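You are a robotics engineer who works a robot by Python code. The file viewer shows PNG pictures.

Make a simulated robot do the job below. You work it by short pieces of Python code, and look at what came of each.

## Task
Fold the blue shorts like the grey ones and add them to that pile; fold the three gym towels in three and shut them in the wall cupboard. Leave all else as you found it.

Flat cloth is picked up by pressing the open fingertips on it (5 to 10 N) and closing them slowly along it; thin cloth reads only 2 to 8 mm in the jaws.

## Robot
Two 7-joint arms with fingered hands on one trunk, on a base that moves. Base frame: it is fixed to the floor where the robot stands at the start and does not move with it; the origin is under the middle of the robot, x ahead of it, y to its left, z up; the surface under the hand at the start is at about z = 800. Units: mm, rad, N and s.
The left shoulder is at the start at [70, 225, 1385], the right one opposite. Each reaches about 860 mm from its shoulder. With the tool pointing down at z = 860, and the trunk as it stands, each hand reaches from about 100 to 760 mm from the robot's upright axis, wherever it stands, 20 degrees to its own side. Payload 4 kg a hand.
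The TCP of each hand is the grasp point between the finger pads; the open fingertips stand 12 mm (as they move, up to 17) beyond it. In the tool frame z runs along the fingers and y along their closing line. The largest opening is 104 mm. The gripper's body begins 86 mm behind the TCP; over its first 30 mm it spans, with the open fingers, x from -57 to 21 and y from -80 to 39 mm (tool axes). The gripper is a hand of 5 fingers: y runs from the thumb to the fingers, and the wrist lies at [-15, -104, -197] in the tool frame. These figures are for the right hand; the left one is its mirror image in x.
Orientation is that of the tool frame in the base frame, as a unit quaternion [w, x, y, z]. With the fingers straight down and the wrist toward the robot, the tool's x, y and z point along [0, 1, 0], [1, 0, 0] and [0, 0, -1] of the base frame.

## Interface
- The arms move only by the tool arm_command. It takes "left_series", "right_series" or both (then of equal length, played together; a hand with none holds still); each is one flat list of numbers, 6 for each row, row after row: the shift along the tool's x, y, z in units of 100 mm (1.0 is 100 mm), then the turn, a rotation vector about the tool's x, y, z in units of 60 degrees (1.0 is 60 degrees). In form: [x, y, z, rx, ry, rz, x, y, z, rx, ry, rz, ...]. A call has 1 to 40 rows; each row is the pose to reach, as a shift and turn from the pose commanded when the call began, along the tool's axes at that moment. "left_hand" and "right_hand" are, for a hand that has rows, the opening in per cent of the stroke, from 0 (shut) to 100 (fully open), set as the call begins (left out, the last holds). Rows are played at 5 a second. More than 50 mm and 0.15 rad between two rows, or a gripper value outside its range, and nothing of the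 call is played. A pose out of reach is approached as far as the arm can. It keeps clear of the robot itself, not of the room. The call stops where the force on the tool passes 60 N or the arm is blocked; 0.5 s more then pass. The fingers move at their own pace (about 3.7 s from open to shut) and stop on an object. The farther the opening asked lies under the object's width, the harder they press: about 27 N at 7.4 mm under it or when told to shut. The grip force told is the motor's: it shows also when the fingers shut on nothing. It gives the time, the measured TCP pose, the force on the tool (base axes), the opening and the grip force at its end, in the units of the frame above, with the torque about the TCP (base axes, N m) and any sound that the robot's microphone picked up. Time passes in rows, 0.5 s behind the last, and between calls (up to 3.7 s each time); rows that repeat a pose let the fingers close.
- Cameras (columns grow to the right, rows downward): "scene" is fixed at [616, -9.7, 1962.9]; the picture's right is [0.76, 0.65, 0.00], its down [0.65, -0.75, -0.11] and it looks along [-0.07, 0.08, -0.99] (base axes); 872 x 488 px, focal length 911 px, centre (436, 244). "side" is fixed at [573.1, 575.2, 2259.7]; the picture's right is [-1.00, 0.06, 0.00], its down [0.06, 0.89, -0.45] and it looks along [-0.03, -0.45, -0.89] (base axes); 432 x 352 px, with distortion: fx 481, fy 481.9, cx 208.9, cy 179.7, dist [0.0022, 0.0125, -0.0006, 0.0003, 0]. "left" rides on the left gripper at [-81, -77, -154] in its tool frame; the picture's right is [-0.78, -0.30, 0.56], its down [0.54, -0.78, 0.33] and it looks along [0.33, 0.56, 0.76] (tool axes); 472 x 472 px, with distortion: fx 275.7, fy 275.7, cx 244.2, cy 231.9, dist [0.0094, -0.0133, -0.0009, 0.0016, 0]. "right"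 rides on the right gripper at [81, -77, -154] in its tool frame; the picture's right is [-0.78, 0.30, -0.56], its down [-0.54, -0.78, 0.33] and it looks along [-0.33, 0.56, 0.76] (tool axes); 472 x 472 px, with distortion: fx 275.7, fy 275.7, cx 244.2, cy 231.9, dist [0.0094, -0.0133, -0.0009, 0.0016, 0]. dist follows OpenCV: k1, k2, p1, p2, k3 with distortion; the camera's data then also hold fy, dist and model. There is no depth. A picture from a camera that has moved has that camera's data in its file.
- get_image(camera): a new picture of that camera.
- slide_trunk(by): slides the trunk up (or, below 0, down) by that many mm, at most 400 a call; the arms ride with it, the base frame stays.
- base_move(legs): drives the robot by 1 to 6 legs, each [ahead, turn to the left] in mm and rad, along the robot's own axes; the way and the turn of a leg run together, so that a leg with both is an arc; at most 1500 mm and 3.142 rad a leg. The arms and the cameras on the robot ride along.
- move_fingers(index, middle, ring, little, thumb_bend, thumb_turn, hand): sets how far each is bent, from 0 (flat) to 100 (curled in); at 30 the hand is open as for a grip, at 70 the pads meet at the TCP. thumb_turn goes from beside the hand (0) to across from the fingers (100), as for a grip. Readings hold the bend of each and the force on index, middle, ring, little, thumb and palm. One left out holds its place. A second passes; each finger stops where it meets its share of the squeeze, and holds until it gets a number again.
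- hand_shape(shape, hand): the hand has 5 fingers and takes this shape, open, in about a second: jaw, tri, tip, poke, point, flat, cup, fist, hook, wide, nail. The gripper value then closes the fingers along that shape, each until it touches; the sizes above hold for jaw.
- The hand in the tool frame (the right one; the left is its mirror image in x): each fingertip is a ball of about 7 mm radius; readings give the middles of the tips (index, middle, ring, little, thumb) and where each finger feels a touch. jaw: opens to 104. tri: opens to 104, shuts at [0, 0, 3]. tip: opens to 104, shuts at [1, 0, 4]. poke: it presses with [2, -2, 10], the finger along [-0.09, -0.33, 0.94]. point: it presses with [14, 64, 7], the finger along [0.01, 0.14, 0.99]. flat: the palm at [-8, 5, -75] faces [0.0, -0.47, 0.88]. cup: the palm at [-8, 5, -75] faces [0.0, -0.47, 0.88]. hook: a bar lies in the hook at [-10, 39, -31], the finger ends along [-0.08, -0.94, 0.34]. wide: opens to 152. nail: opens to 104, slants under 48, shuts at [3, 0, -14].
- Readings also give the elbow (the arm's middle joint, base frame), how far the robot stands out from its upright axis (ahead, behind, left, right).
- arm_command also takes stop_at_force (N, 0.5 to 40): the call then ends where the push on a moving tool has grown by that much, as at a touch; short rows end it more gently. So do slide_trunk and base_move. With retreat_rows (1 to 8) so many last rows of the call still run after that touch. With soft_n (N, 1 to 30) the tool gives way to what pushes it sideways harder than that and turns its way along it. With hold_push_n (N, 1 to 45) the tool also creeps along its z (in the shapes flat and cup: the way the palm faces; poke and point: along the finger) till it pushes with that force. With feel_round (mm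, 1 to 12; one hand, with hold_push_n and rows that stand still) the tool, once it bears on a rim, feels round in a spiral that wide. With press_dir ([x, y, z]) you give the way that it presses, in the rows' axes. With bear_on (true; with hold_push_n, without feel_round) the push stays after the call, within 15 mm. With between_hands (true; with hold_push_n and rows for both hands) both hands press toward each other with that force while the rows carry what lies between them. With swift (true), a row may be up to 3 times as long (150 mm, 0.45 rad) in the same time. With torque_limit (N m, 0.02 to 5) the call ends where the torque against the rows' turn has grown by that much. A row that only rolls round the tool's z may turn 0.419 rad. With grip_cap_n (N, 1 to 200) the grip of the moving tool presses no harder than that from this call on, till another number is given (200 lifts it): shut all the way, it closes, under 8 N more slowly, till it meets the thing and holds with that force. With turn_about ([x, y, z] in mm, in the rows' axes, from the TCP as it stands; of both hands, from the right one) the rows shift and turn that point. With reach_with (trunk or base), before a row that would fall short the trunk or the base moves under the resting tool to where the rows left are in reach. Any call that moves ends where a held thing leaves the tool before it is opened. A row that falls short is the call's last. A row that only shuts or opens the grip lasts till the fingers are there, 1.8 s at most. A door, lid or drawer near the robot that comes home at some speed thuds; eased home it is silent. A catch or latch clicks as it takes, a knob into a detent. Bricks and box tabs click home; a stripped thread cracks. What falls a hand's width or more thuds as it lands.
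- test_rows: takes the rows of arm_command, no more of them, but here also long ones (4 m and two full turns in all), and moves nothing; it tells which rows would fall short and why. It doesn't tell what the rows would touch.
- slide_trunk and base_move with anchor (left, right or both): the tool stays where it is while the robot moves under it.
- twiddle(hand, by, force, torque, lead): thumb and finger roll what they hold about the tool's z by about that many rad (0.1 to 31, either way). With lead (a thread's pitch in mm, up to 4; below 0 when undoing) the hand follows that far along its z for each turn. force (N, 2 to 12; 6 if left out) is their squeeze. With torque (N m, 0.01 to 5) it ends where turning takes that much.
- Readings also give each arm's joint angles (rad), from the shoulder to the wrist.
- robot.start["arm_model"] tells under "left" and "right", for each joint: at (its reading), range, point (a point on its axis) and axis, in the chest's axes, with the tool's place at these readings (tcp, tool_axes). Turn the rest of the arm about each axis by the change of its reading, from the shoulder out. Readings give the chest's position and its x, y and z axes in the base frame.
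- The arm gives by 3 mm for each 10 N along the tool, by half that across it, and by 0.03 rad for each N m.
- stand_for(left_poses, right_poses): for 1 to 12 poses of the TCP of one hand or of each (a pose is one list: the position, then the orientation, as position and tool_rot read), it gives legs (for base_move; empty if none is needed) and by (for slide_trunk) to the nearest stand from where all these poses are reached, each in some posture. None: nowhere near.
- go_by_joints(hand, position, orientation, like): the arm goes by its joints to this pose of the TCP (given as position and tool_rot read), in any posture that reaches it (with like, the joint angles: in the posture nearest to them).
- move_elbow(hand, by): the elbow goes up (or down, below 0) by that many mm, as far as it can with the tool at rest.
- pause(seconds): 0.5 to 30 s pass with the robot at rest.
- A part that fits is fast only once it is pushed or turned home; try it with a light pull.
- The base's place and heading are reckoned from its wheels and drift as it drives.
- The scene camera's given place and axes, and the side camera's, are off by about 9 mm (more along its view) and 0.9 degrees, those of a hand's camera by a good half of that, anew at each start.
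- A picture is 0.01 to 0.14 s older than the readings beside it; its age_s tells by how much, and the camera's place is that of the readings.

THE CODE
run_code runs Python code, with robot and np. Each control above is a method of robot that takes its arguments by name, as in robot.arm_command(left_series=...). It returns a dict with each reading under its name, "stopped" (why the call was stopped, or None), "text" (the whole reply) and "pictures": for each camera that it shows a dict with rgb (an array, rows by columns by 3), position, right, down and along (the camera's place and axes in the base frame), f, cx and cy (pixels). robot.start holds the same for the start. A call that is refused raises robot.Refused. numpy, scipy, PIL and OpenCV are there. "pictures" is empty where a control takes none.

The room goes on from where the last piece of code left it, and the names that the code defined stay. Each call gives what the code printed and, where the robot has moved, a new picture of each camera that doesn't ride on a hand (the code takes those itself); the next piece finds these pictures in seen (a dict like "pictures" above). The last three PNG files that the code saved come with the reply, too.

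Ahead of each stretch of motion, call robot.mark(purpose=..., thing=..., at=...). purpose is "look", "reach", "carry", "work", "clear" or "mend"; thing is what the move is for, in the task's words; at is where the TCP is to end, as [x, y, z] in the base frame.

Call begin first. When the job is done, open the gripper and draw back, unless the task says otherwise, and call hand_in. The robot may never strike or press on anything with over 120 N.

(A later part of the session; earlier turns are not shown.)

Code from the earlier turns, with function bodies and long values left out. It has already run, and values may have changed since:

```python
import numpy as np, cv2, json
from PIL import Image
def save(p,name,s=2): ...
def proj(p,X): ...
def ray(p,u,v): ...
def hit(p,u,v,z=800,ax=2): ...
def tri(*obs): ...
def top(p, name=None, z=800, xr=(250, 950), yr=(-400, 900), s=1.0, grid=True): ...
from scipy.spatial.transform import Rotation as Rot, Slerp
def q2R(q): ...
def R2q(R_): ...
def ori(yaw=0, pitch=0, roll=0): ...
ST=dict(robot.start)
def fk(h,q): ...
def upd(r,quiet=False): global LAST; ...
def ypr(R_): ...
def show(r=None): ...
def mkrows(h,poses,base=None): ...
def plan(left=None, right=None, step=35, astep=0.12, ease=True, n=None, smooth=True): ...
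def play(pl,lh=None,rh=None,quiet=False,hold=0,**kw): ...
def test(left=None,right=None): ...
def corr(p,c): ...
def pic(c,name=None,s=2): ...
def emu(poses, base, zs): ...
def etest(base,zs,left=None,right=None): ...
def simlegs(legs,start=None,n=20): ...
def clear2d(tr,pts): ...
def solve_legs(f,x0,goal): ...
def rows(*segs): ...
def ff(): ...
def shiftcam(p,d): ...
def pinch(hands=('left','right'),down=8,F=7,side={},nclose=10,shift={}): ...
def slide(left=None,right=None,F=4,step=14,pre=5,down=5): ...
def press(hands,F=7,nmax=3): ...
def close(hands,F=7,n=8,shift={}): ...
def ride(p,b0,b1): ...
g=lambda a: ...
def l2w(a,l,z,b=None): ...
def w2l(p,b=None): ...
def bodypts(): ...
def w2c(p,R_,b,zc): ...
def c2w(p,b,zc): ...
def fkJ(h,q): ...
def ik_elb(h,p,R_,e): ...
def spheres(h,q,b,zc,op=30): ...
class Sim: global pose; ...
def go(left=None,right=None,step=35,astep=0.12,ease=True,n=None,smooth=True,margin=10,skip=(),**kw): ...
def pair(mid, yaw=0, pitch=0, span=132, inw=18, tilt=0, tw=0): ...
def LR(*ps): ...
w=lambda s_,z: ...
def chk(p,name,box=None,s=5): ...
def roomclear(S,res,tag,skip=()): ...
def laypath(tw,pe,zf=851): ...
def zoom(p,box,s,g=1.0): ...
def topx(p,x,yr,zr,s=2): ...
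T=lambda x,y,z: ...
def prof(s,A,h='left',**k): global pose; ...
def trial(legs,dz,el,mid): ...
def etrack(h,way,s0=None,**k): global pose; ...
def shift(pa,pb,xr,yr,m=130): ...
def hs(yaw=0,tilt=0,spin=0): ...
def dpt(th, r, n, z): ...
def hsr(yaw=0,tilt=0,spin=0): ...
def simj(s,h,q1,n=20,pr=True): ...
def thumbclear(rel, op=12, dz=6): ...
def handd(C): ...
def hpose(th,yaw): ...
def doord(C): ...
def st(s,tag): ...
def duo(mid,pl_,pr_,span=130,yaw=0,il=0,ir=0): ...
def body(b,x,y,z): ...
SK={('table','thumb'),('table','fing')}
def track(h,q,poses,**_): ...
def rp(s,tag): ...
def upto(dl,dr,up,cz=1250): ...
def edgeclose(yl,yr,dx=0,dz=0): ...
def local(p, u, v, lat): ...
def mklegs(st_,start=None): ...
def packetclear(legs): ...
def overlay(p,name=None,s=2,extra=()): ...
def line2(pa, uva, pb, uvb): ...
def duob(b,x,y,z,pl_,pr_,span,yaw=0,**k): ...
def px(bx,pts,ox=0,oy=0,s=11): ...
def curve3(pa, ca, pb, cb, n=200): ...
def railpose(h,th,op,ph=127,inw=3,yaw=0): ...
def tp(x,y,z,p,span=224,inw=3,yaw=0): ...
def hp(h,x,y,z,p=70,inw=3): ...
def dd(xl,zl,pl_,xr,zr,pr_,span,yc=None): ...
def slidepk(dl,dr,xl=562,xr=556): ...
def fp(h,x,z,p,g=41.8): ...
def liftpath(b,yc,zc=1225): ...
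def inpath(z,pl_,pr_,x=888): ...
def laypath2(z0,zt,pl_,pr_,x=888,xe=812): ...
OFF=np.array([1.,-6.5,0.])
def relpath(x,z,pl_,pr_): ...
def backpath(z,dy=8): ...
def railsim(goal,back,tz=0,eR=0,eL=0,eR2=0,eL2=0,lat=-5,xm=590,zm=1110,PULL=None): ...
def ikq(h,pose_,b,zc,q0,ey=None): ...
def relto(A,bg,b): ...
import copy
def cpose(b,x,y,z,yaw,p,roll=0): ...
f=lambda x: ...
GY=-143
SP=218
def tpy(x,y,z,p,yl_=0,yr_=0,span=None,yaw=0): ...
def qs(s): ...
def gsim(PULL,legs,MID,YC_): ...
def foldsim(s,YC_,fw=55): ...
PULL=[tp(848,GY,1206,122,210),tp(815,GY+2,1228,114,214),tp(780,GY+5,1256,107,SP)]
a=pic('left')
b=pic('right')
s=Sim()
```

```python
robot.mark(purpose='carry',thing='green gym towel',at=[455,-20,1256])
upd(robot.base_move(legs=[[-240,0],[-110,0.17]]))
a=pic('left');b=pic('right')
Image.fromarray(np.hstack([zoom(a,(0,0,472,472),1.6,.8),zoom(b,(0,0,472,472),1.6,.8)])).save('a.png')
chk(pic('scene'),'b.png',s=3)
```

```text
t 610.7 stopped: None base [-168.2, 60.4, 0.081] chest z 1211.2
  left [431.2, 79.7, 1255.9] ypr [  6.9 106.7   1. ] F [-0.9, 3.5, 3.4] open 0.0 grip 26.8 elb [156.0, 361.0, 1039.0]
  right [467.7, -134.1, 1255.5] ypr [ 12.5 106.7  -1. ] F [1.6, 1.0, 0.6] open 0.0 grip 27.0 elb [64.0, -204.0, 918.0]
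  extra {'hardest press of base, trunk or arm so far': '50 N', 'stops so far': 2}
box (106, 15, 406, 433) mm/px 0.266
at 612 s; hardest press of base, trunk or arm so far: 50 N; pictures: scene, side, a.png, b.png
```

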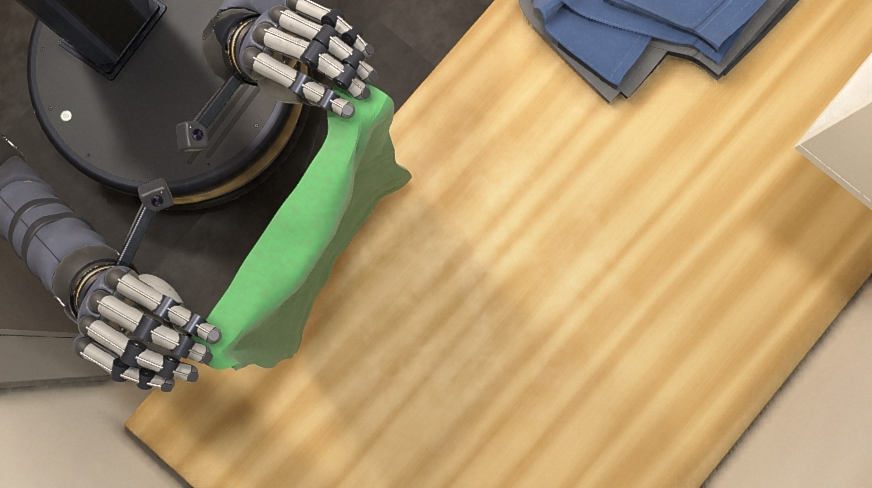

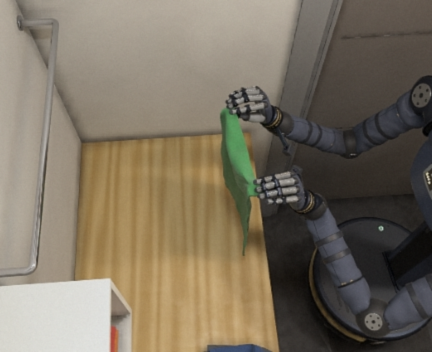

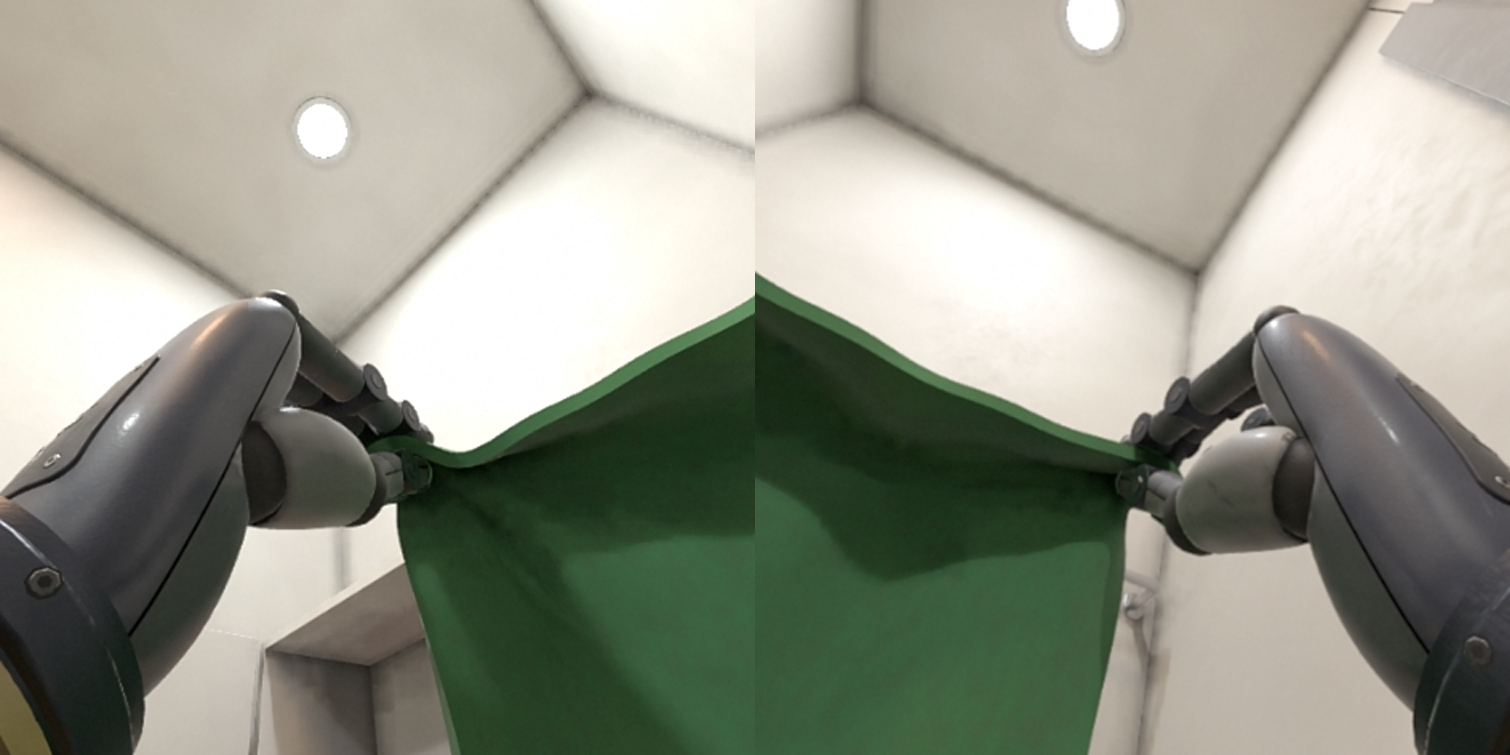

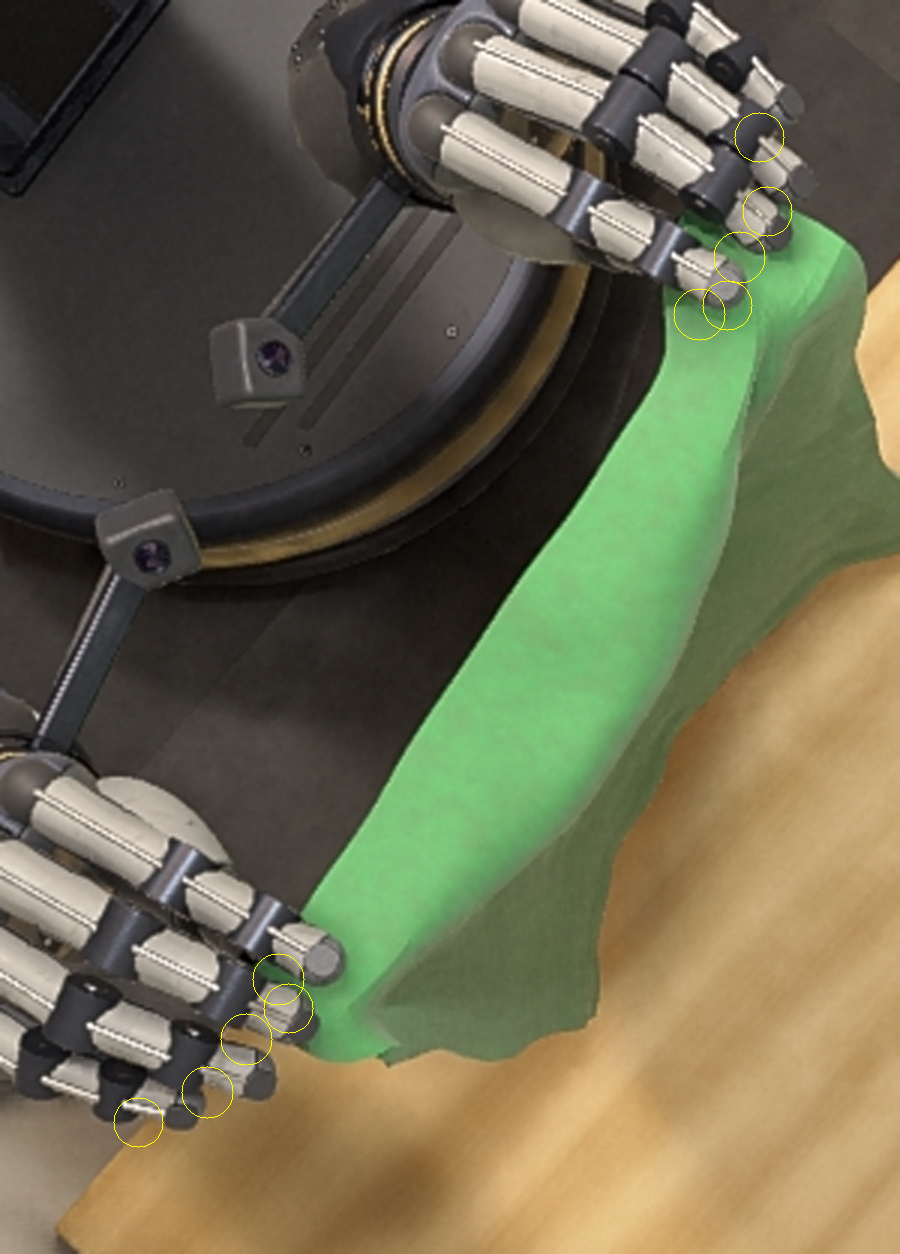

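```python
YC=95;OFF[:]=[-1,-11,0]
W=[tp(378,YC-55,1246,100,SP,yaw=4),tp(320,YC-5,1220,95,SP,yaw=-1),tp(322,YC,1178,93,SP,yaw=-1),tp(440,YC,1135,80,SP,yaw=-1),tp(530,YC,1090,68,SP,yaw=-1),tp(618,YC,1044,59,SP,yaw=-1)]
s=Sim();s.skip=SK;prof(s,LR(*W),h='right',step=26);rp(s,'drag');qs(s)
robot.mark(purpose='carry',thing='green gym towel',at=[618,YC,1044])
r=go(**LR(*W[:3]),skip=SK,step=26)
print(ST['left_joint angles'],ST['right_joint angles'])
s=Sim();s.skip=SK;prof(s,LR(*W[3:]),h='right',step=26);rp(s,'drag');qs(s)
```

```text
elb y [-189, -168, -137, -93, -58, -51, -52, -57, -67, -79, -84, -84, -84] q6 [0.24, 0.09, -0.03, -0.08, -0.04, 0.07, -0.03, -0.14, -0.24, -0.32, -0.36, -0.36, -0.35]
   drag {} L [ 153.  413. 1064.] R [106. -96. 946.] q4 1.26 1.43 q6 -0.67 -0.35 []
      q [ 1.06  0.37 -1.2   1.26 -0.67 -0.67  1.73] [ 0.56 -0.14 -0.06  1.43 -0.51 -0.35  0.41]
t 616.6 stopped: None base [-168.2, 60.4, 0.081] chest z 1211.4
  left [322.3, 193.0, 1178.2] ypr [-4.  93.2  0.1] F [0.4, 2.3, 3.6] open 0.0 grip 27.0 elb [37.0, 514.0, 1024.0]
  right [318.1, -24.1, 1179.0] ypr [ 2.1 93.2 -0.1] F [1.0, 0.9, 0.3] open 0.0 grip 26.4 elb [-55.0, -226.0, 889.0]
  extra {"left joints allow a turn about the tool's z of": [4.189, -1.92], "right joints allow a turn about the tool's z of": [0.873, -0.698], 'hardest press of base, trunk or arm so far': '50 N', 'stops so far': 2}
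[0.717, 0.749, -1.239, 2.299, -1.335, -1.21, 1.656] [0.009, 0.244, -0.536, 2.368, 1.529, 0.588, -1.752]
  elb y [-212, -200, -196, -195, -195, -191, -183, -176] q6 [0.58, 0.56, 0.56, 0.59, 0.61, 0.61, 0.58, 0.55]
   drag {} L [ 153.  413. 1064.] R [ 133. -188.  961.] q4 1.26 1.43 q6 -0.67 0.55 []
      q [ 1.06  0.37 -1.2   1.26 -0.67 -0.67  1.73] [ 0.64  0.17 -0.45  1.43  2.42  0.55 -2.09]
at 617 s; hardest press of base, trunk or arm so far: 50 N; pictures: scene, side
```

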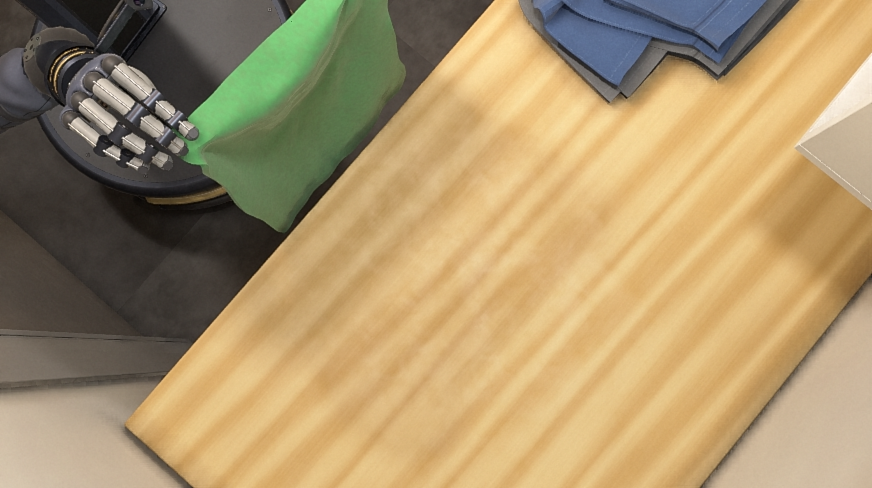

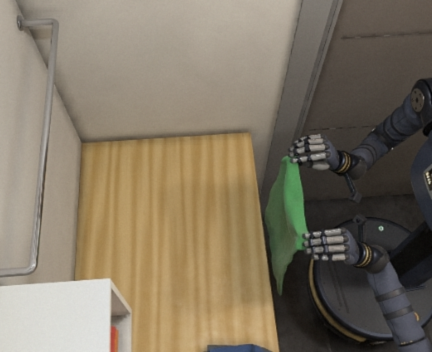

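```python
r=go(**LR(*W[3:]),skip=SK,step=24)
print(ST['left_joint angles'],ST['right_joint angles'])
p=pic('scene');top(p,'a.png',xr=(280,760),yr=(-150,350),s=2)
a=pic('left');b=pic('right')
Image.fromarray(np.hstack([zoom(a,(0,0,472,472),1.6,.8),zoom(b,(0,0,472,472),1.6,.8)])).save('b.png')
chk(p,'c.png',s=3)
```

```text
t 622.7 stopped: None base [-168.2, 60.4, 0.081] chest z 1211.3
  left [618.1, 193.3, 1042.6] ypr [-3.6 59.1 -1.4] F [0.6, 1.6, 2.8] open 0.0 grip 27.4 elb [151.0, 413.0, 1062.0]
  right [615.2, -25.7, 1042.7] ypr [ 1.6 59.1  1.6] F [0.2, -0.9, -0.2] open 0.0 grip 27.0 elb [138.0, -202.0, 967.0]
  extra {"left joints allow a turn about the tool's z of": [5.585, -2.793], "right joints allow a turn about the tool's z of": [1.047, -4.887], 'hardest press of base, trunk or arm so far': '50 N', 'stops so far': 2}
[1.054, 0.365, -1.194, 1.255, -0.679, -0.661, 1.728] [0.667, 0.216, -0.52, 1.422, 2.41, 0.585, -2.007]
box (351, 118, 643, 434) mm/px 0.343
at 623 s; hardest press of base, trunk or arm so far: 50 N; pictures: scene, side, a.png, b.png, c.png
```

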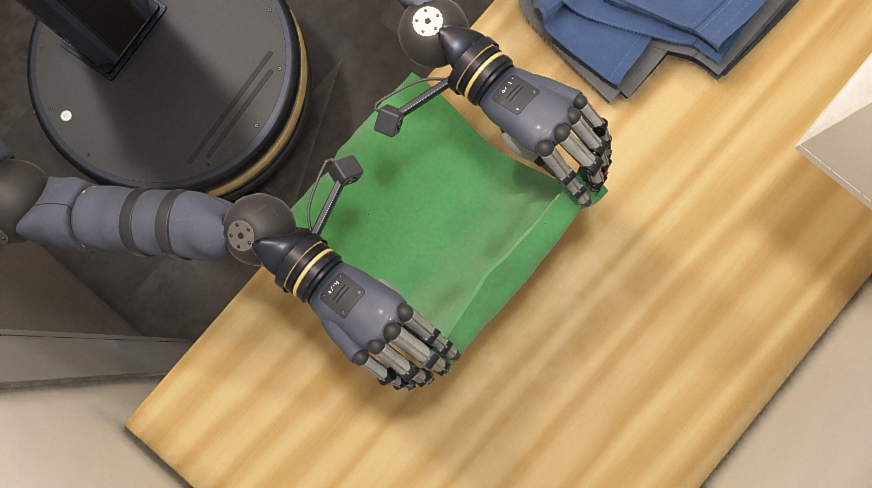

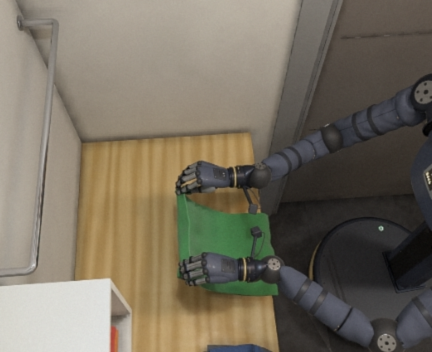

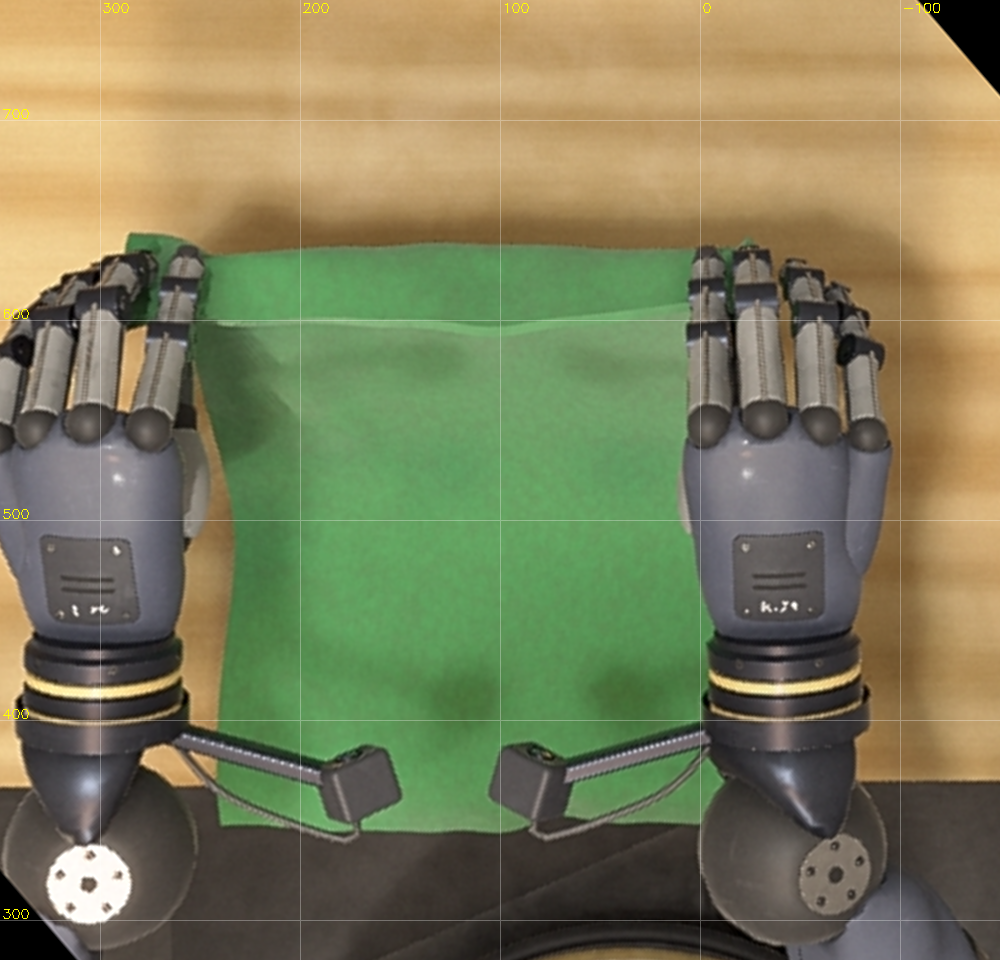

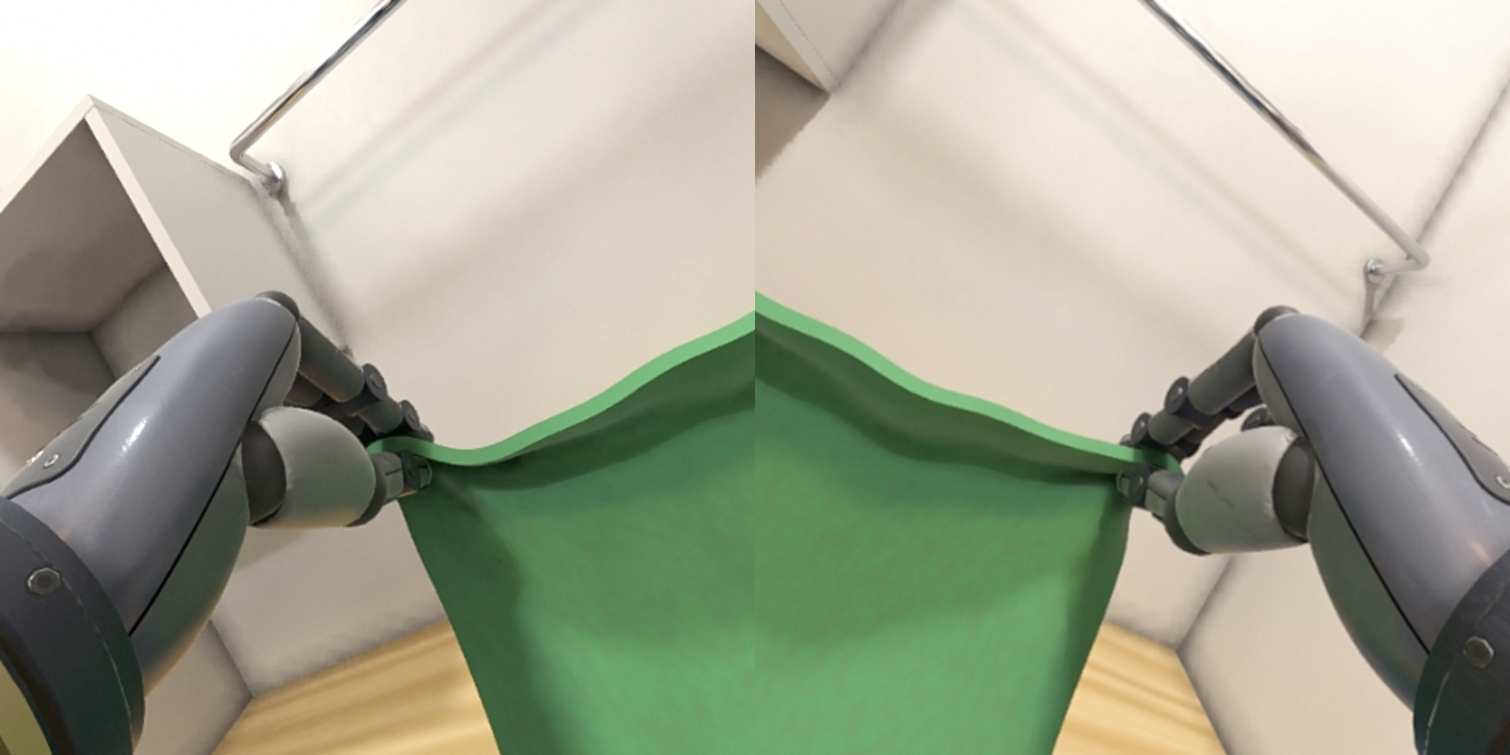

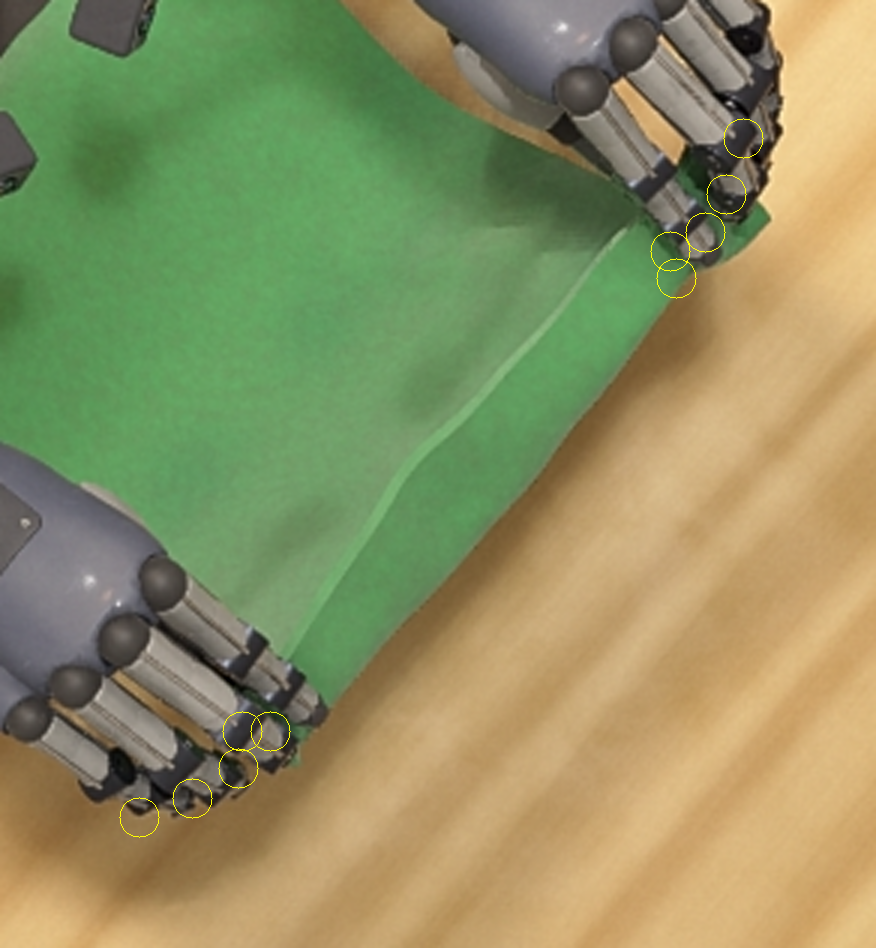

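```python
DEL=np.radians(1.4);OFF[:]=[-3,-12.5,0]
T=lambda x,y,z:np.array([x+DEL*(y-100),y-DEL*(x-560),z],float)+OFF
q=pic('side');Image.fromarray(np.hstack([top(q,None,xr=(300,700),yr=(-100,300),s=2,z=803),top(p,None,xr=(300,700),yr=(-100,300),s=2,z=803)])).save('a.png')
```

```text
at 623 s; hardest press of base, trunk or arm so far: 50 N; pictures: a.png
```

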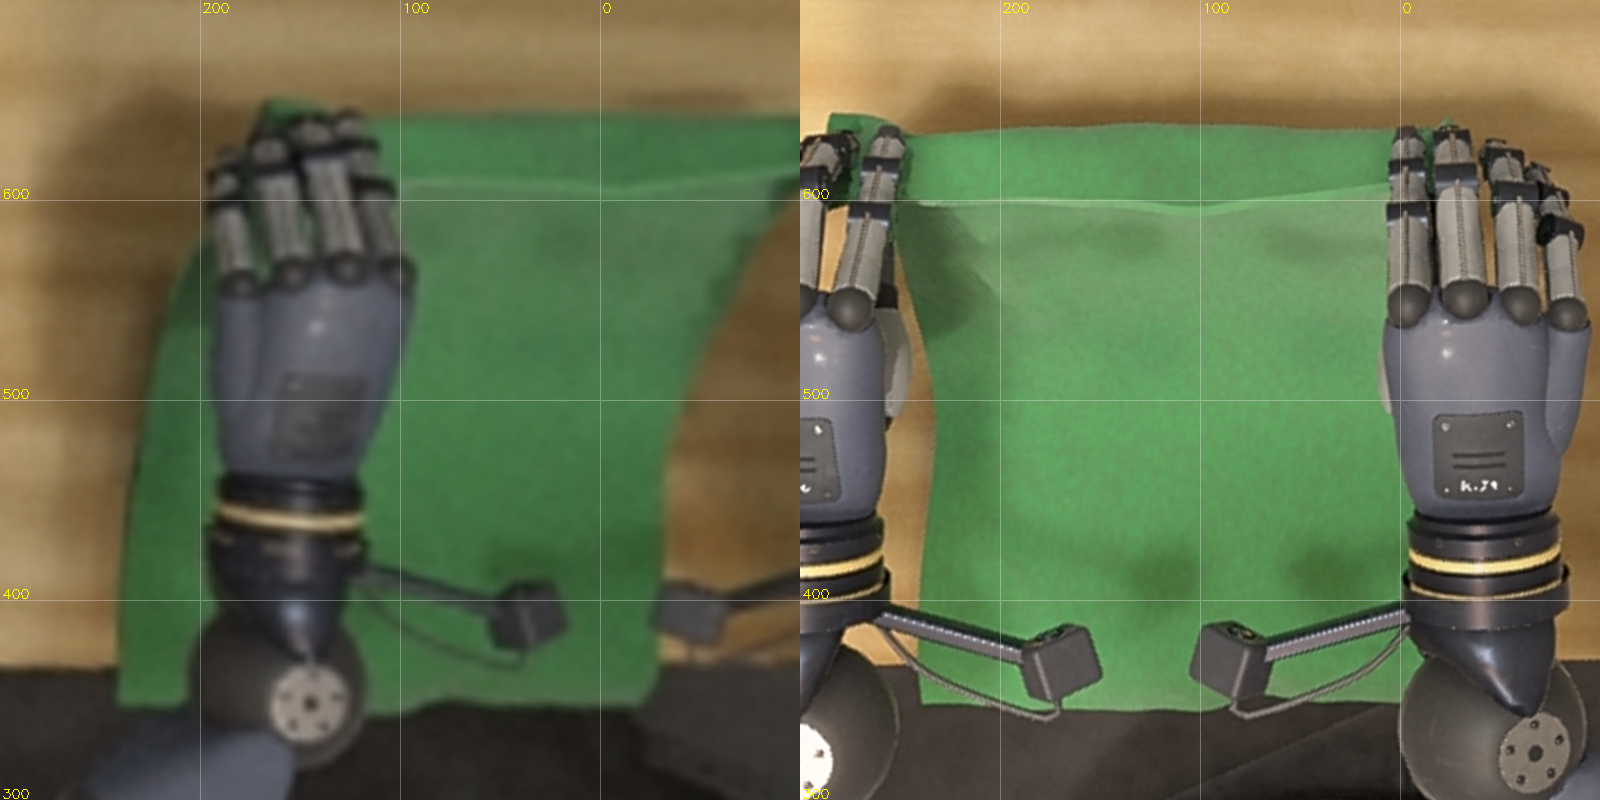

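```python
YC=104;SP=220;YW=-1.4
W=[tp(x,100.5,z,p_,SP,yaw=YW) for x,z,p_ in[(646,992,55),(660,938,52),(612,913,50),(562,871,50),(529,825,50)]]
s=Sim();s.skip=SK;prof(s,LR(*W),h='right',step=20);rp(s,'lay');qs(s)
robot.mark(purpose='work',thing='green gym towel',at=[529,100,825])
r=go(**LR(*W),skip=SK,step=20)
print(ST['left_joint angles'],ST['right_joint angles'])
p=pic('scene');q=pic('side');Image.fromarray(np.hstack([top(q,None,xr=(300,700),yr=(-100,300),s=2,z=806),top(p,None,xr=(300,700),yr=(-100,300),s=2,z=806)])).save('a.png')
a=pic('left');b=pic('right')
Image.fromarray(np.hstack([zoom(a,(0,0,472,472),1.6,.8),zoom(b,(0,0,472,472),1.6,.8)])).save('b.png')
```

```text
elb y [-186, -175, -161, -150, -164, -173, -174, -172, -171] q6 [0.57, 0.53, 0.46, 0.41, 0.47, 0.51, 0.5, 0.48, 0.48]
   lay {'table': (29, 'l16', 'wrist')} L [ 83. 410. 977.] R [  31. -184.  901.] q4 1.2 1.34 q6 -0.69 0.48 []
      q [ 0.71  0.38 -1.23  1.2  -1.04 -0.69  2.03] [ 0.28  0.13 -0.47  1.34  1.86  0.48 -1.56]
t 627.1 stopped: None base [-168.2, 60.4, 0.081] chest z 1210.9
  left [527.8, 198.0, 825.5] ypr [-3.6 50.  -2.1] F [1.7, 1.2, 3.4] open 0.0 grip 26.7 elb [84.0, 411.9, 979.0]
  right [522.7, -21.7, 825.4] ypr [ 0.6 49.9  1.7] F [0.1, -0.6, 0.6] open 0.0 grip 27.3 elb [48.0, -212.0, 911.0]
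  extra {"left joints allow a turn about the tool's z of": [1.92, -2.793], "right joints allow a turn about the tool's z of": [0.873, -5.236], 'hardest press of base, trunk or arm so far': '50 N', 'stops so far': 2}
[0.717, 0.38, -1.251, 1.206, -1.023, -0.702, 2.03] [0.344, 0.23, -0.63, 1.34, 1.95, 0.6, -1.499]
at 627 s; hardest press of base, trunk or arm so far: 50 N; pictures: scene, side, a.png, b.png
```

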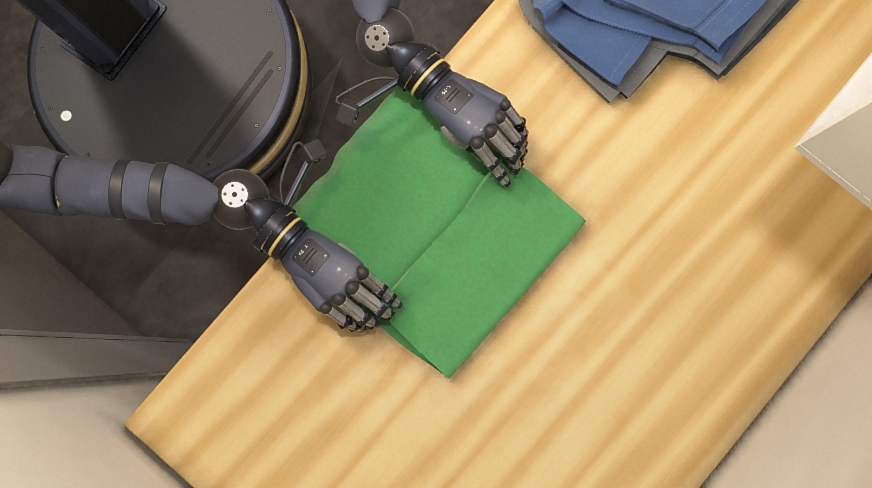

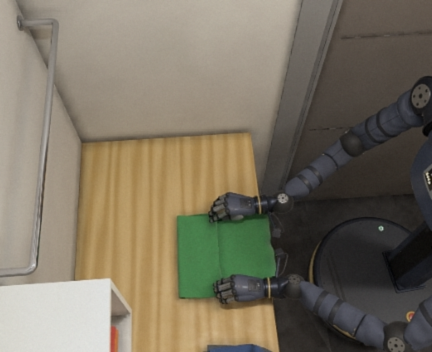

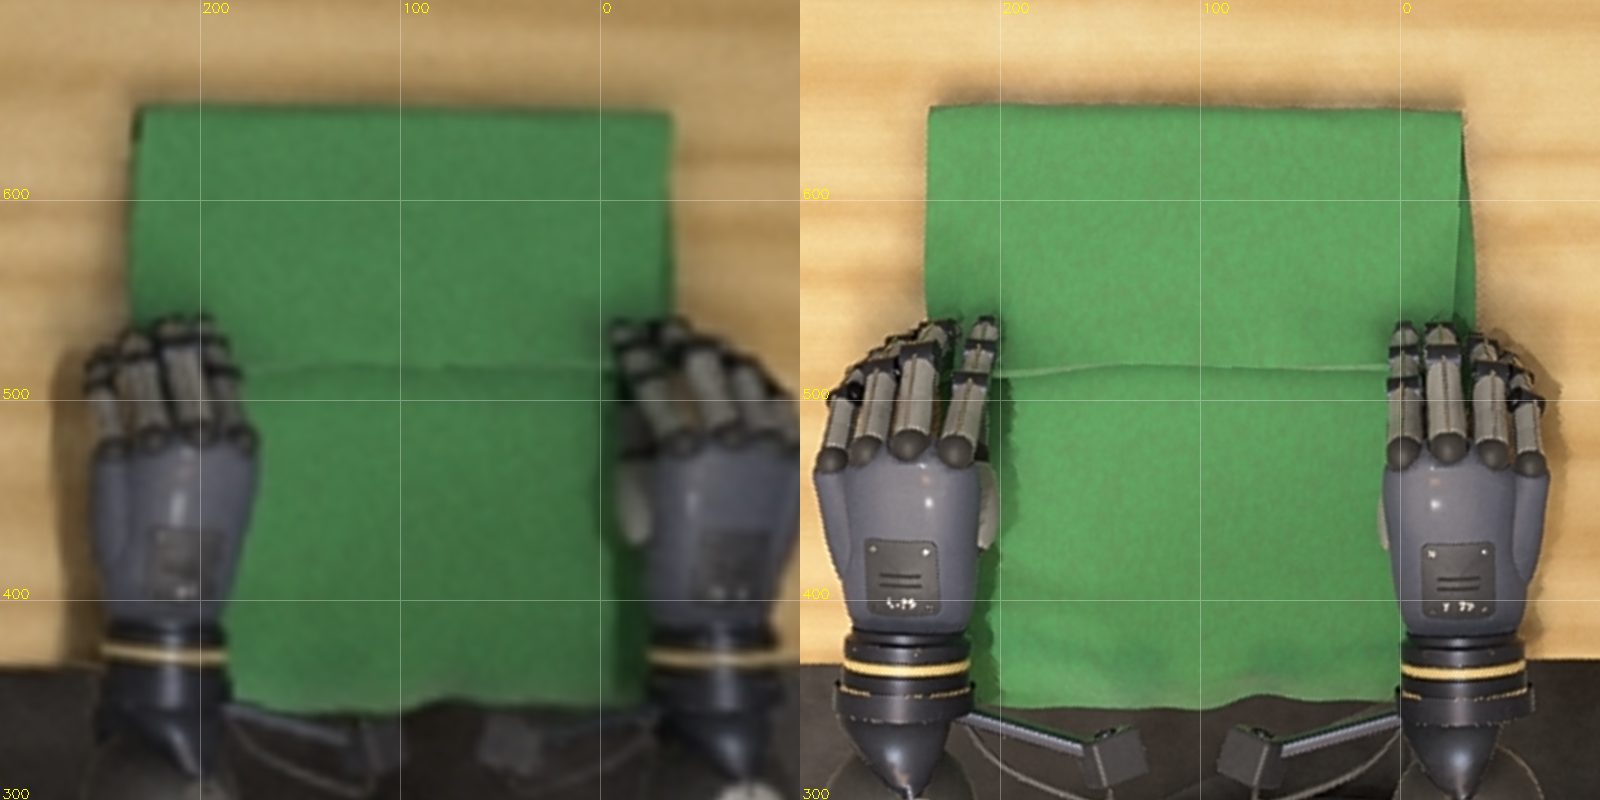

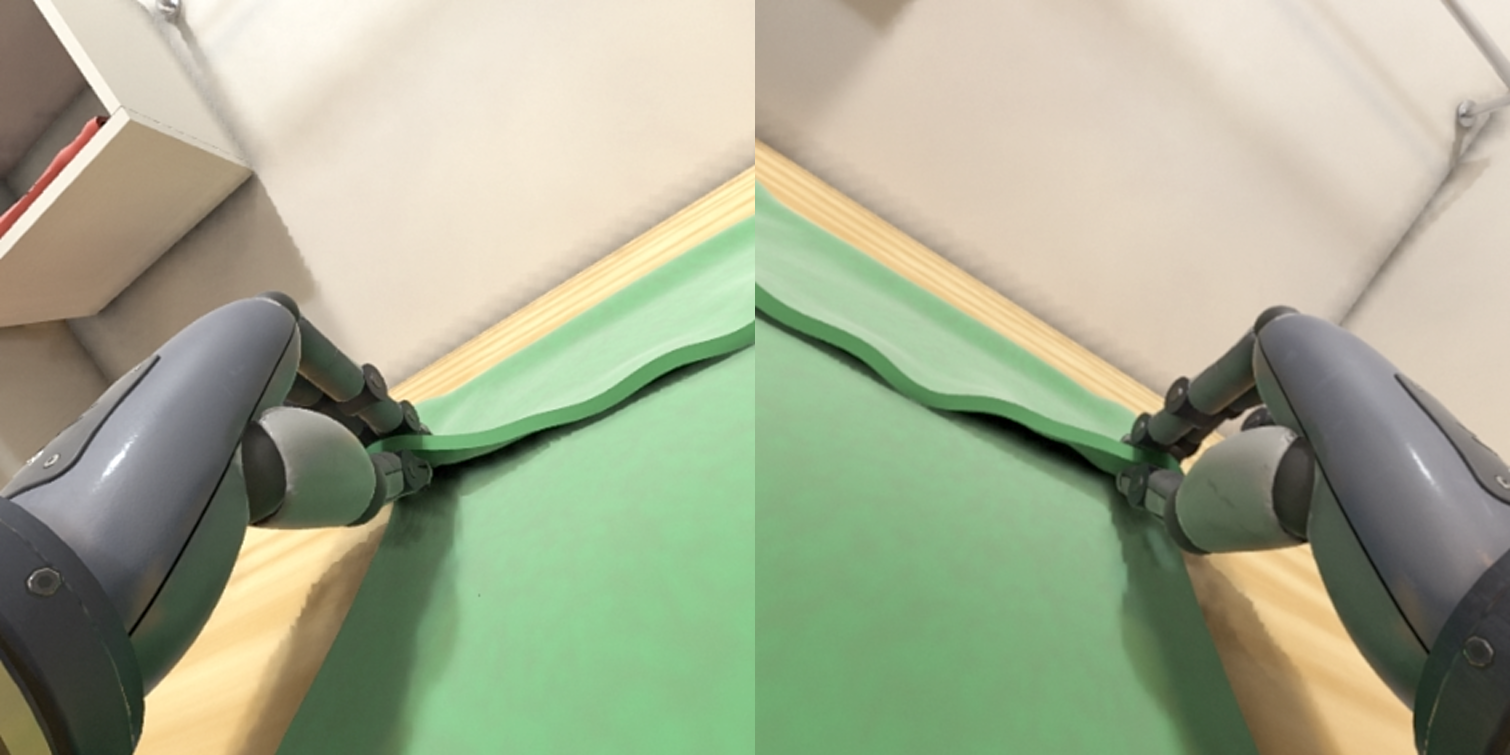

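```python
yl,yr=220.5,-8
H=lambda x,z,p_:(hp('left',x,yl,z,p_),hp('right',x,yr,z,p_))
s=Sim();s.skip=SK;s.op={'left':35,'right':35}
REL=[tp(522,97,823,50,SP,yaw=YW)]
NEAR=[tp(520,97,835,50,SP,yaw=YW),tp(497,99,848,52,223,yaw=YW),H(400,862,64),H(338,834,70),H(334,804,70),H(350,798,70),H(362,798,70)]
s.go(**LR(*REL));prof(s,LR(*NEAR),h='right',step=25);rp(s,'near');qs(s)
s.op={'left':0,'right':0}
F1=[H(360,830,67),H(398,885,55),H(455,922,32)];F2=[H(552,911,10),H(598,878,-2),H(613,836,-3)]
prof(s,LR(*F1),h='right');rp(s,'F1');qs(s);s.base([[55,0]])
prof(s,LR(*F2),h='right');rp(s,'F2');qs(s)
prof(s,LR(H(655,838,13)),h='right');rp(s,'F3');qs(s)
s.go(**LR(dd(620,880,30,615,884,45,200),dd(566,860,42,560,864,59,138)));rp(s,'pk');qs(s)
s.go(**LR(dd(410,837,42,404,841,59,136),dd(400,880,45,395,880,62,136),dd(376,802.6,47,369.2,790.8,64,136)));rp(s,'edge');qs(s)
```

```text
elb y [-206, -219, -233, -247, -257, -248, -240] q6 [0.61, 0.66, 0.72, 0.82, 0.96, 1.06, 1.04]
   near {'table': (28, 'l0', 'wrist')} L [-11. 446. 939.] R [ -51. -253.  896.] q4 1.39 1.44 q6 -1.22 1.04 []
      q [ 0.4   0.52 -1.37  1.39 -1.61 -1.22  2.33] [ 0.03  0.34 -0.85  1.44  1.21  1.04 -0.9 ]
  elb y [-246, -241, -224, -222] q6 [0.99, 0.73, 0.78, 1.02]
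   F1 {} L [  76.  484. 1025.] R [  37. -225.  909.] q4 1.83 1.93 q6 -1.01 1.06 ['r7:err0 j5']
      q [ 0.81  0.62 -1.17  1.83 -0.12 -1.01  1.29] [ 0.3   0.26 -0.51  1.93  2.82  1.06 -2.4 ]
  elb y [-192, -100, -61, -58] q6 [1.09, 1.24, 1.35, 1.23]
   F2 {} L [ 237.  354. 1082.] R [207. -72. 991.] q4 0.76 1.04 q6 -0.92 1.19 ['r7:err7 j5']
      q [ 1.15  0.16 -1.2   0.76  0.8  -0.92  0.59] [ 0.76 -0.2   0.14  1.04  2.86  1.19 -3.  ]
  elb y [-62, -71] q6 [1.08, 0.86]
   F3 {} L [ 231.  353. 1069.] R [196. -84. 976.] q4 0.75 1.03 q6 -0.64 0.86 ['r2:err11 j5']
      q [ 1.1   0.16 -1.24  0.75  0.53 -0.64  0.8 ] [ 0.71 -0.16  0.07  1.03  2.86  0.86 -3.  ]
   pk {'table': (26, 'r7', 'cam'), 'self': (-3, '5', 'cam/cam')} L [148. 403. 980.] R [ 33. -25. 912.] q4 1.41 1.42 q6 -0.87 -0.23 ['r7:err65 j2']
      q [ 0.73  0.33 -1.2   1.41 -0.6  -0.87  1.53] [ 0.16 -0.4   0.28  1.42  2.26 -0.23 -2.83]
   edge {'table': (20, 'r0', 'cam')} L [ 33. 452. 936.] R [-131.  -36.  921.] q4 1.8 1.55 q6 -1.16 -0.66 ['r9:err42 j2']
      q [ 0.36  0.53 -1.34  1.8  -1.06 -1.16  1.73] [-0.38 -0.4   0.14  1.55  2.56 -0.66 -3.  ]
at 627 s; hardest press of base, trunk or arm so far: 50 N; pictures: none, as the robot has not moved
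```

```python
s=Sim();s.skip=SK;s.op={'left':35,'right':35}
s.go(**LR(*REL))
A1=tp(520,97,835,50,SP,yaw=YW);A2=tp(497,99,852,52,223,yaw=YW)
Lw=[A1[0],A2[0],hp('left',400,yl,864,64),hp('left',340,yl,850,70)]
Rw=[A1[1],A2[1],hp('right',478,yr,878,53),hp('right',465,yr,900,53)]
s.go(left=Lw,right=Rw,step=25);rp(s,'lift');qs(s)
tgt=hp('right',345,yr,880,68)
for ey in(-150,-190,-230):
    s2=copy.deepcopy(s)
    qb,e=ikq('right',tgt,s.b,s.zc,np.array([.1,.2,-.6,1.5,-1.7,-.8,2.0]),ey);print(ey,qb.round(2),round(e,1))
    simj(s2,'right',qb);print(s2.res['self'],s2.res['table']);rp(s2,'J')
    s2.go(**LR(H(336,830,70),H(334,804,70),H(350,798,70),H(362,798,70)));rp(s2,'near');qs(s2)
    s2.go(**LR(*F1));rp(s2,'F1');qs(s2);s2.base([[55,0]]);s2.go(**LR(*F2));rp(s2,'F2');qs(s2)
```

```text
lift {'table': (28, 'l0', 'wrist')} L [-26. 477. 954.] R [   9. -249.  906.] q4 1.66 1.76 q6 -1.21 0.72 []
      q [ 0.37  0.63 -1.35  1.66 -1.55 -1.21  2.17] [ 0.21  0.34 -0.64  1.76  2.14  0.72 -1.77]
-150 [-0.33 -0.03 -0.29  1.83 -2.5  -0.44  2.36] 0.0
  elb y [-244, -234, -224, -214, -204, -194, -184, -174, -165, -155] 
  tcp [[448, 2, 949], [407, 53, 979], [370, 96, 950], [355, 102, 891], [356, 65, 846], [356, 12, 843], [339, -15, 880]]
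(25, 'J15', 'cam/cam') (84, 'rJ15', 'palm')
   J {} L [-26. 477. 954.] R [-170. -150.  893.] q4 1.66 1.83 q6 -1.21 -0.44 []
   near {} L [-11. 446. 939.] R [-121. -172.  883.] q4 1.39 1.44 q6 -1.22 -0.74 []
      q [ 0.4   0.52 -1.37  1.39 -1.61 -1.22  2.33] [-0.18  0.05 -0.38  1.44 -2.54 -0.74  2.54]
   F1 {} L [  76.  484. 1025.] R [-30. -27. 912.] q4 1.83 1.99 q6 -1.01 0.87 ['r7:err61 j2']
      q [ 0.81  0.62 -1.17  1.83 -0.12 -1.01  1.29] [ 0.14 -0.4   0.11  1.99 -2.86  0.87  2.84]
   F2 {} L [ 237.  354. 1082.] R [ 205. -114.  977.] q4 0.76 1.11 q6 -0.92 1.19 ['r7:err59 j5']
      q [ 1.15  0.16 -1.2   0.76  0.8  -0.92  0.59] [ 0.72 -0.06 -0.12  1.11 -2.86  1.19  3.  ]
-190 [-0.28  0.1  -0.41  1.83 -2.19 -0.55  2.14] 0.0
  elb y [-246, -240, -234, -228, -222, -216, -210, -204, -198, -192] 
  tcp [[447, 5, 944], [405, 59, 967], [366, 101, 933], [347, 105, 873], [348, 69, 829], [352, 16, 831], [339, -15, 880]]
(22, 'J15', 'cam/cam') (75, 'rJ15', 'palm')
   J {} L [-26. 477. 954.] R [-152. -190.  890.] q4 1.66 1.83 q6 -1.21 -0.55 []
   near {} L [-11. 446. 939.] R [-101. -203.  884.] q4 1.39 1.44 q6 -1.22 -0.83 []
      q [ 0.4   0.52 -1.37  1.39 -1.61 -1.22  2.33] [-0.13  0.16 -0.53  1.44 -2.3  -0.83  2.41]
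   F1 {} L [  76.  484. 1025.] R [-30. -27. 912.] q4 1.83 1.99 q6 -1.01 0.87 ['r7:err61 j2']
      q [ 0.81  0.62 -1.17  1.83 -0.12 -1.01  1.29] [ 0.14 -0.4   0.11  1.99 -2.86  0.87  2.84]
   F2 {} L [ 237.  354. 1082.] R [ 205. -114.  977.] q4 0.76 1.11 q6 -0.92 1.19 ['r7:err59 j5']
      q [ 1.15  0.16 -1.2   0.76  0.8  -0.92  0.59] [ 0.72 -0.06 -0.12  1.11 -2.86  1.19  3.  ]
-230 [-0.21  0.24 -0.55  1.83 -1.97 -0.69  2.01] 0.0
  elb y [-248, -246, -244, -242, -240, -238, -236, -234, -232, -230] 
  tcp [[446, 10, 941], [401, 68, 956], [358, 110, 914], [337, 110, 850], [340, 70, 808], [349, 16, 818], [339, -15, 880]]
(22, 'J15', 'cam/cam') (65, 'rJ15', 'palm')
   J {} L [-26. 477. 954.] R [-125. -230.  891.] q4 1.66 1.83 q6 -1.21 -0.69 []
   near {} L [-11. 446. 939.] R [ -81. -227.  888.] q4 1.39 1.44 q6 -1.22 -0.92 []
      q [ 0.4   0.52 -1.37  1.39 -1.61 -1.22  2.33] [-0.07  0.25 -0.67  1.44 -2.13 -0.92  2.32]
   F1 {} L [  76.  484. 1025.] R [  22. -196.  899.] q4 1.83 1.93 q6 -1.01 -1.02 []
      q [ 0.81  0.62 -1.17  1.83 -0.12 -1.01  1.29] [ 0.25  0.16 -0.41  1.93 -0.33 -1.02  0.61]
   F2 {} L [ 237.  354. 1082.] R [ 222. -144.  992.] q4 0.76 1.03 q6 -0.92 -1.21 []
      q [ 1.15  0.16 -1.2   0.76  0.8  -0.92  0.59] [ 0.79  0.05 -0.33  1.03  0.11 -1.21  0.37]
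at 627 s; hardest press of base, trunk or arm so far: 50 N; pictures: none, as the robot has not moved
```

```python
def hy(x,y,z,p_,yw): return (T(x,y,z),ori(yw,p_))
for yw,pp,yy in[(28,66,35),(34,70,45),(38,70,45)]:
    s=Sim();s.skip=SK;s.op={'left':35,'right':35}
    s.go(**LR(*REL))
    Lw=[A1[0],A2[0],hp('left',400,yl,866,64),hp('left',345,yl,862,70)]
    Rw=[A1[1],A2[1],hy(470,8,885,58,14),hy(440,yy,915,pp,yw)]
    s.go(left=Lw,right=Rw,step=25);print(s.res['self']);rp(s,'lift');qs(s)
    tgt=hp('right',342,yr,880,68)
    qb,e=ikq('right',tgt,s.b,s.zc,np.array([.1,.2,-.6,1.5,-1.7,-.8,2.0]),-235);print(ey,qb.round(2),round(e,1))
    simj(s,'right',qb);print(s.res['self'],s.res['table']);rp(s,'J')
```

```text
(18, '0', 'cam/cam')
   lift {'table': (28, 'l0', 'wrist')} L [-23. 481. 957.] R [  21. -304.  932.] q4 1.7 1.69 q6 -1.19 0.41 []
      q [ 0.39  0.64 -1.34  1.7  -1.52 -1.19  2.14] [ 0.26  0.52 -0.76  1.69  1.37  0.41 -0.84]
-230 [-0.21  0.26 -0.57  1.83 -1.95 -0.71  1.99] 0.0
  elb y [-300, -293, -287, -280, -273, -266, -259, -252, -245, -238] 
  tcp [[403, 59, 903], [363, 90, 867], [341, 94, 823], [337, 74, 793], [344, 40, 790], [349, 5, 820], [336, -15, 880]]
(27, 'J16', 'cam/cam') (50, 'rJ12', 'palm')
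   J {} L [-23. 481. 957.] R [-124. -235.  892.] q4 1.7 1.83 q6 -1.19 -0.71 []
(18, '0', 'cam/cam')
   lift {'table': (28, 'l0', 'wrist')} L [-23. 481. 957.] R [  49. -317.  952.] q4 1.7 1.6 q6 -1.19 0.52 []
      q [ 0.39  0.64 -1.34  1.7  -1.52 -1.19  2.14] [ 0.38  0.59 -0.92  1.6   1.14  0.52 -0.5 ]
-230 [-0.21  0.26 -0.57  1.83 -1.95 -0.71  1.99] 0.0
  elb y [-313, -305, -297, -289, -281, -272, -264, -256, -247, -239] 
  tcp [[398, 73, 896], [354, 105, 855], [333, 109, 814], [332, 90, 789], [342, 56, 789], [348, 17, 821], [336, -15, 880]]
(23, 'J16', 'cam/cam') (47, 'rJ12', 'palm')
   J {} L [-23. 481. 957.] R [-124. -235.  892.] q4 1.7 1.83 q6 -1.19 -0.71 []
(18, '0', 'cam/cam')
   lift {'frame': (24, 'r10', 'fore'), 'table': (28, 'l0', 'wrist')} L [-23. 481. 957.] R [  62. -328.  966.] q4 1.7 1.57 q6 -1.19 0.54 []
      q [ 0.39  0.64 -1.34  1.7  -1.52 -1.19  2.14] [ 0.44  0.63 -1.    1.57  1.07  0.54 -0.35]
-230 [-0.21  0.26 -0.57  1.83 -1.95 -0.71  1.99] 0.0
  elb y [-323, -314, -305, -296, -287, -277, -268, -258, -249, -239] 
  tcp [[396, 73, 892], [352, 105, 850], [332, 110, 810], [332, 93, 787], [343, 61, 790], [349, 21, 823], [336, -15, 880]]
(22, 'J16', 'cam/cam') (46, 'rJ12', 'palm')
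   J {} L [-23. 481. 957.] R [-124. -235.  892.] q4 1.7 1.83 q6 -1.19 -0.71 []
at 627 s; hardest press of base, trunk or arm so far: 50 N; pictures: none, as the robot has not moved
```

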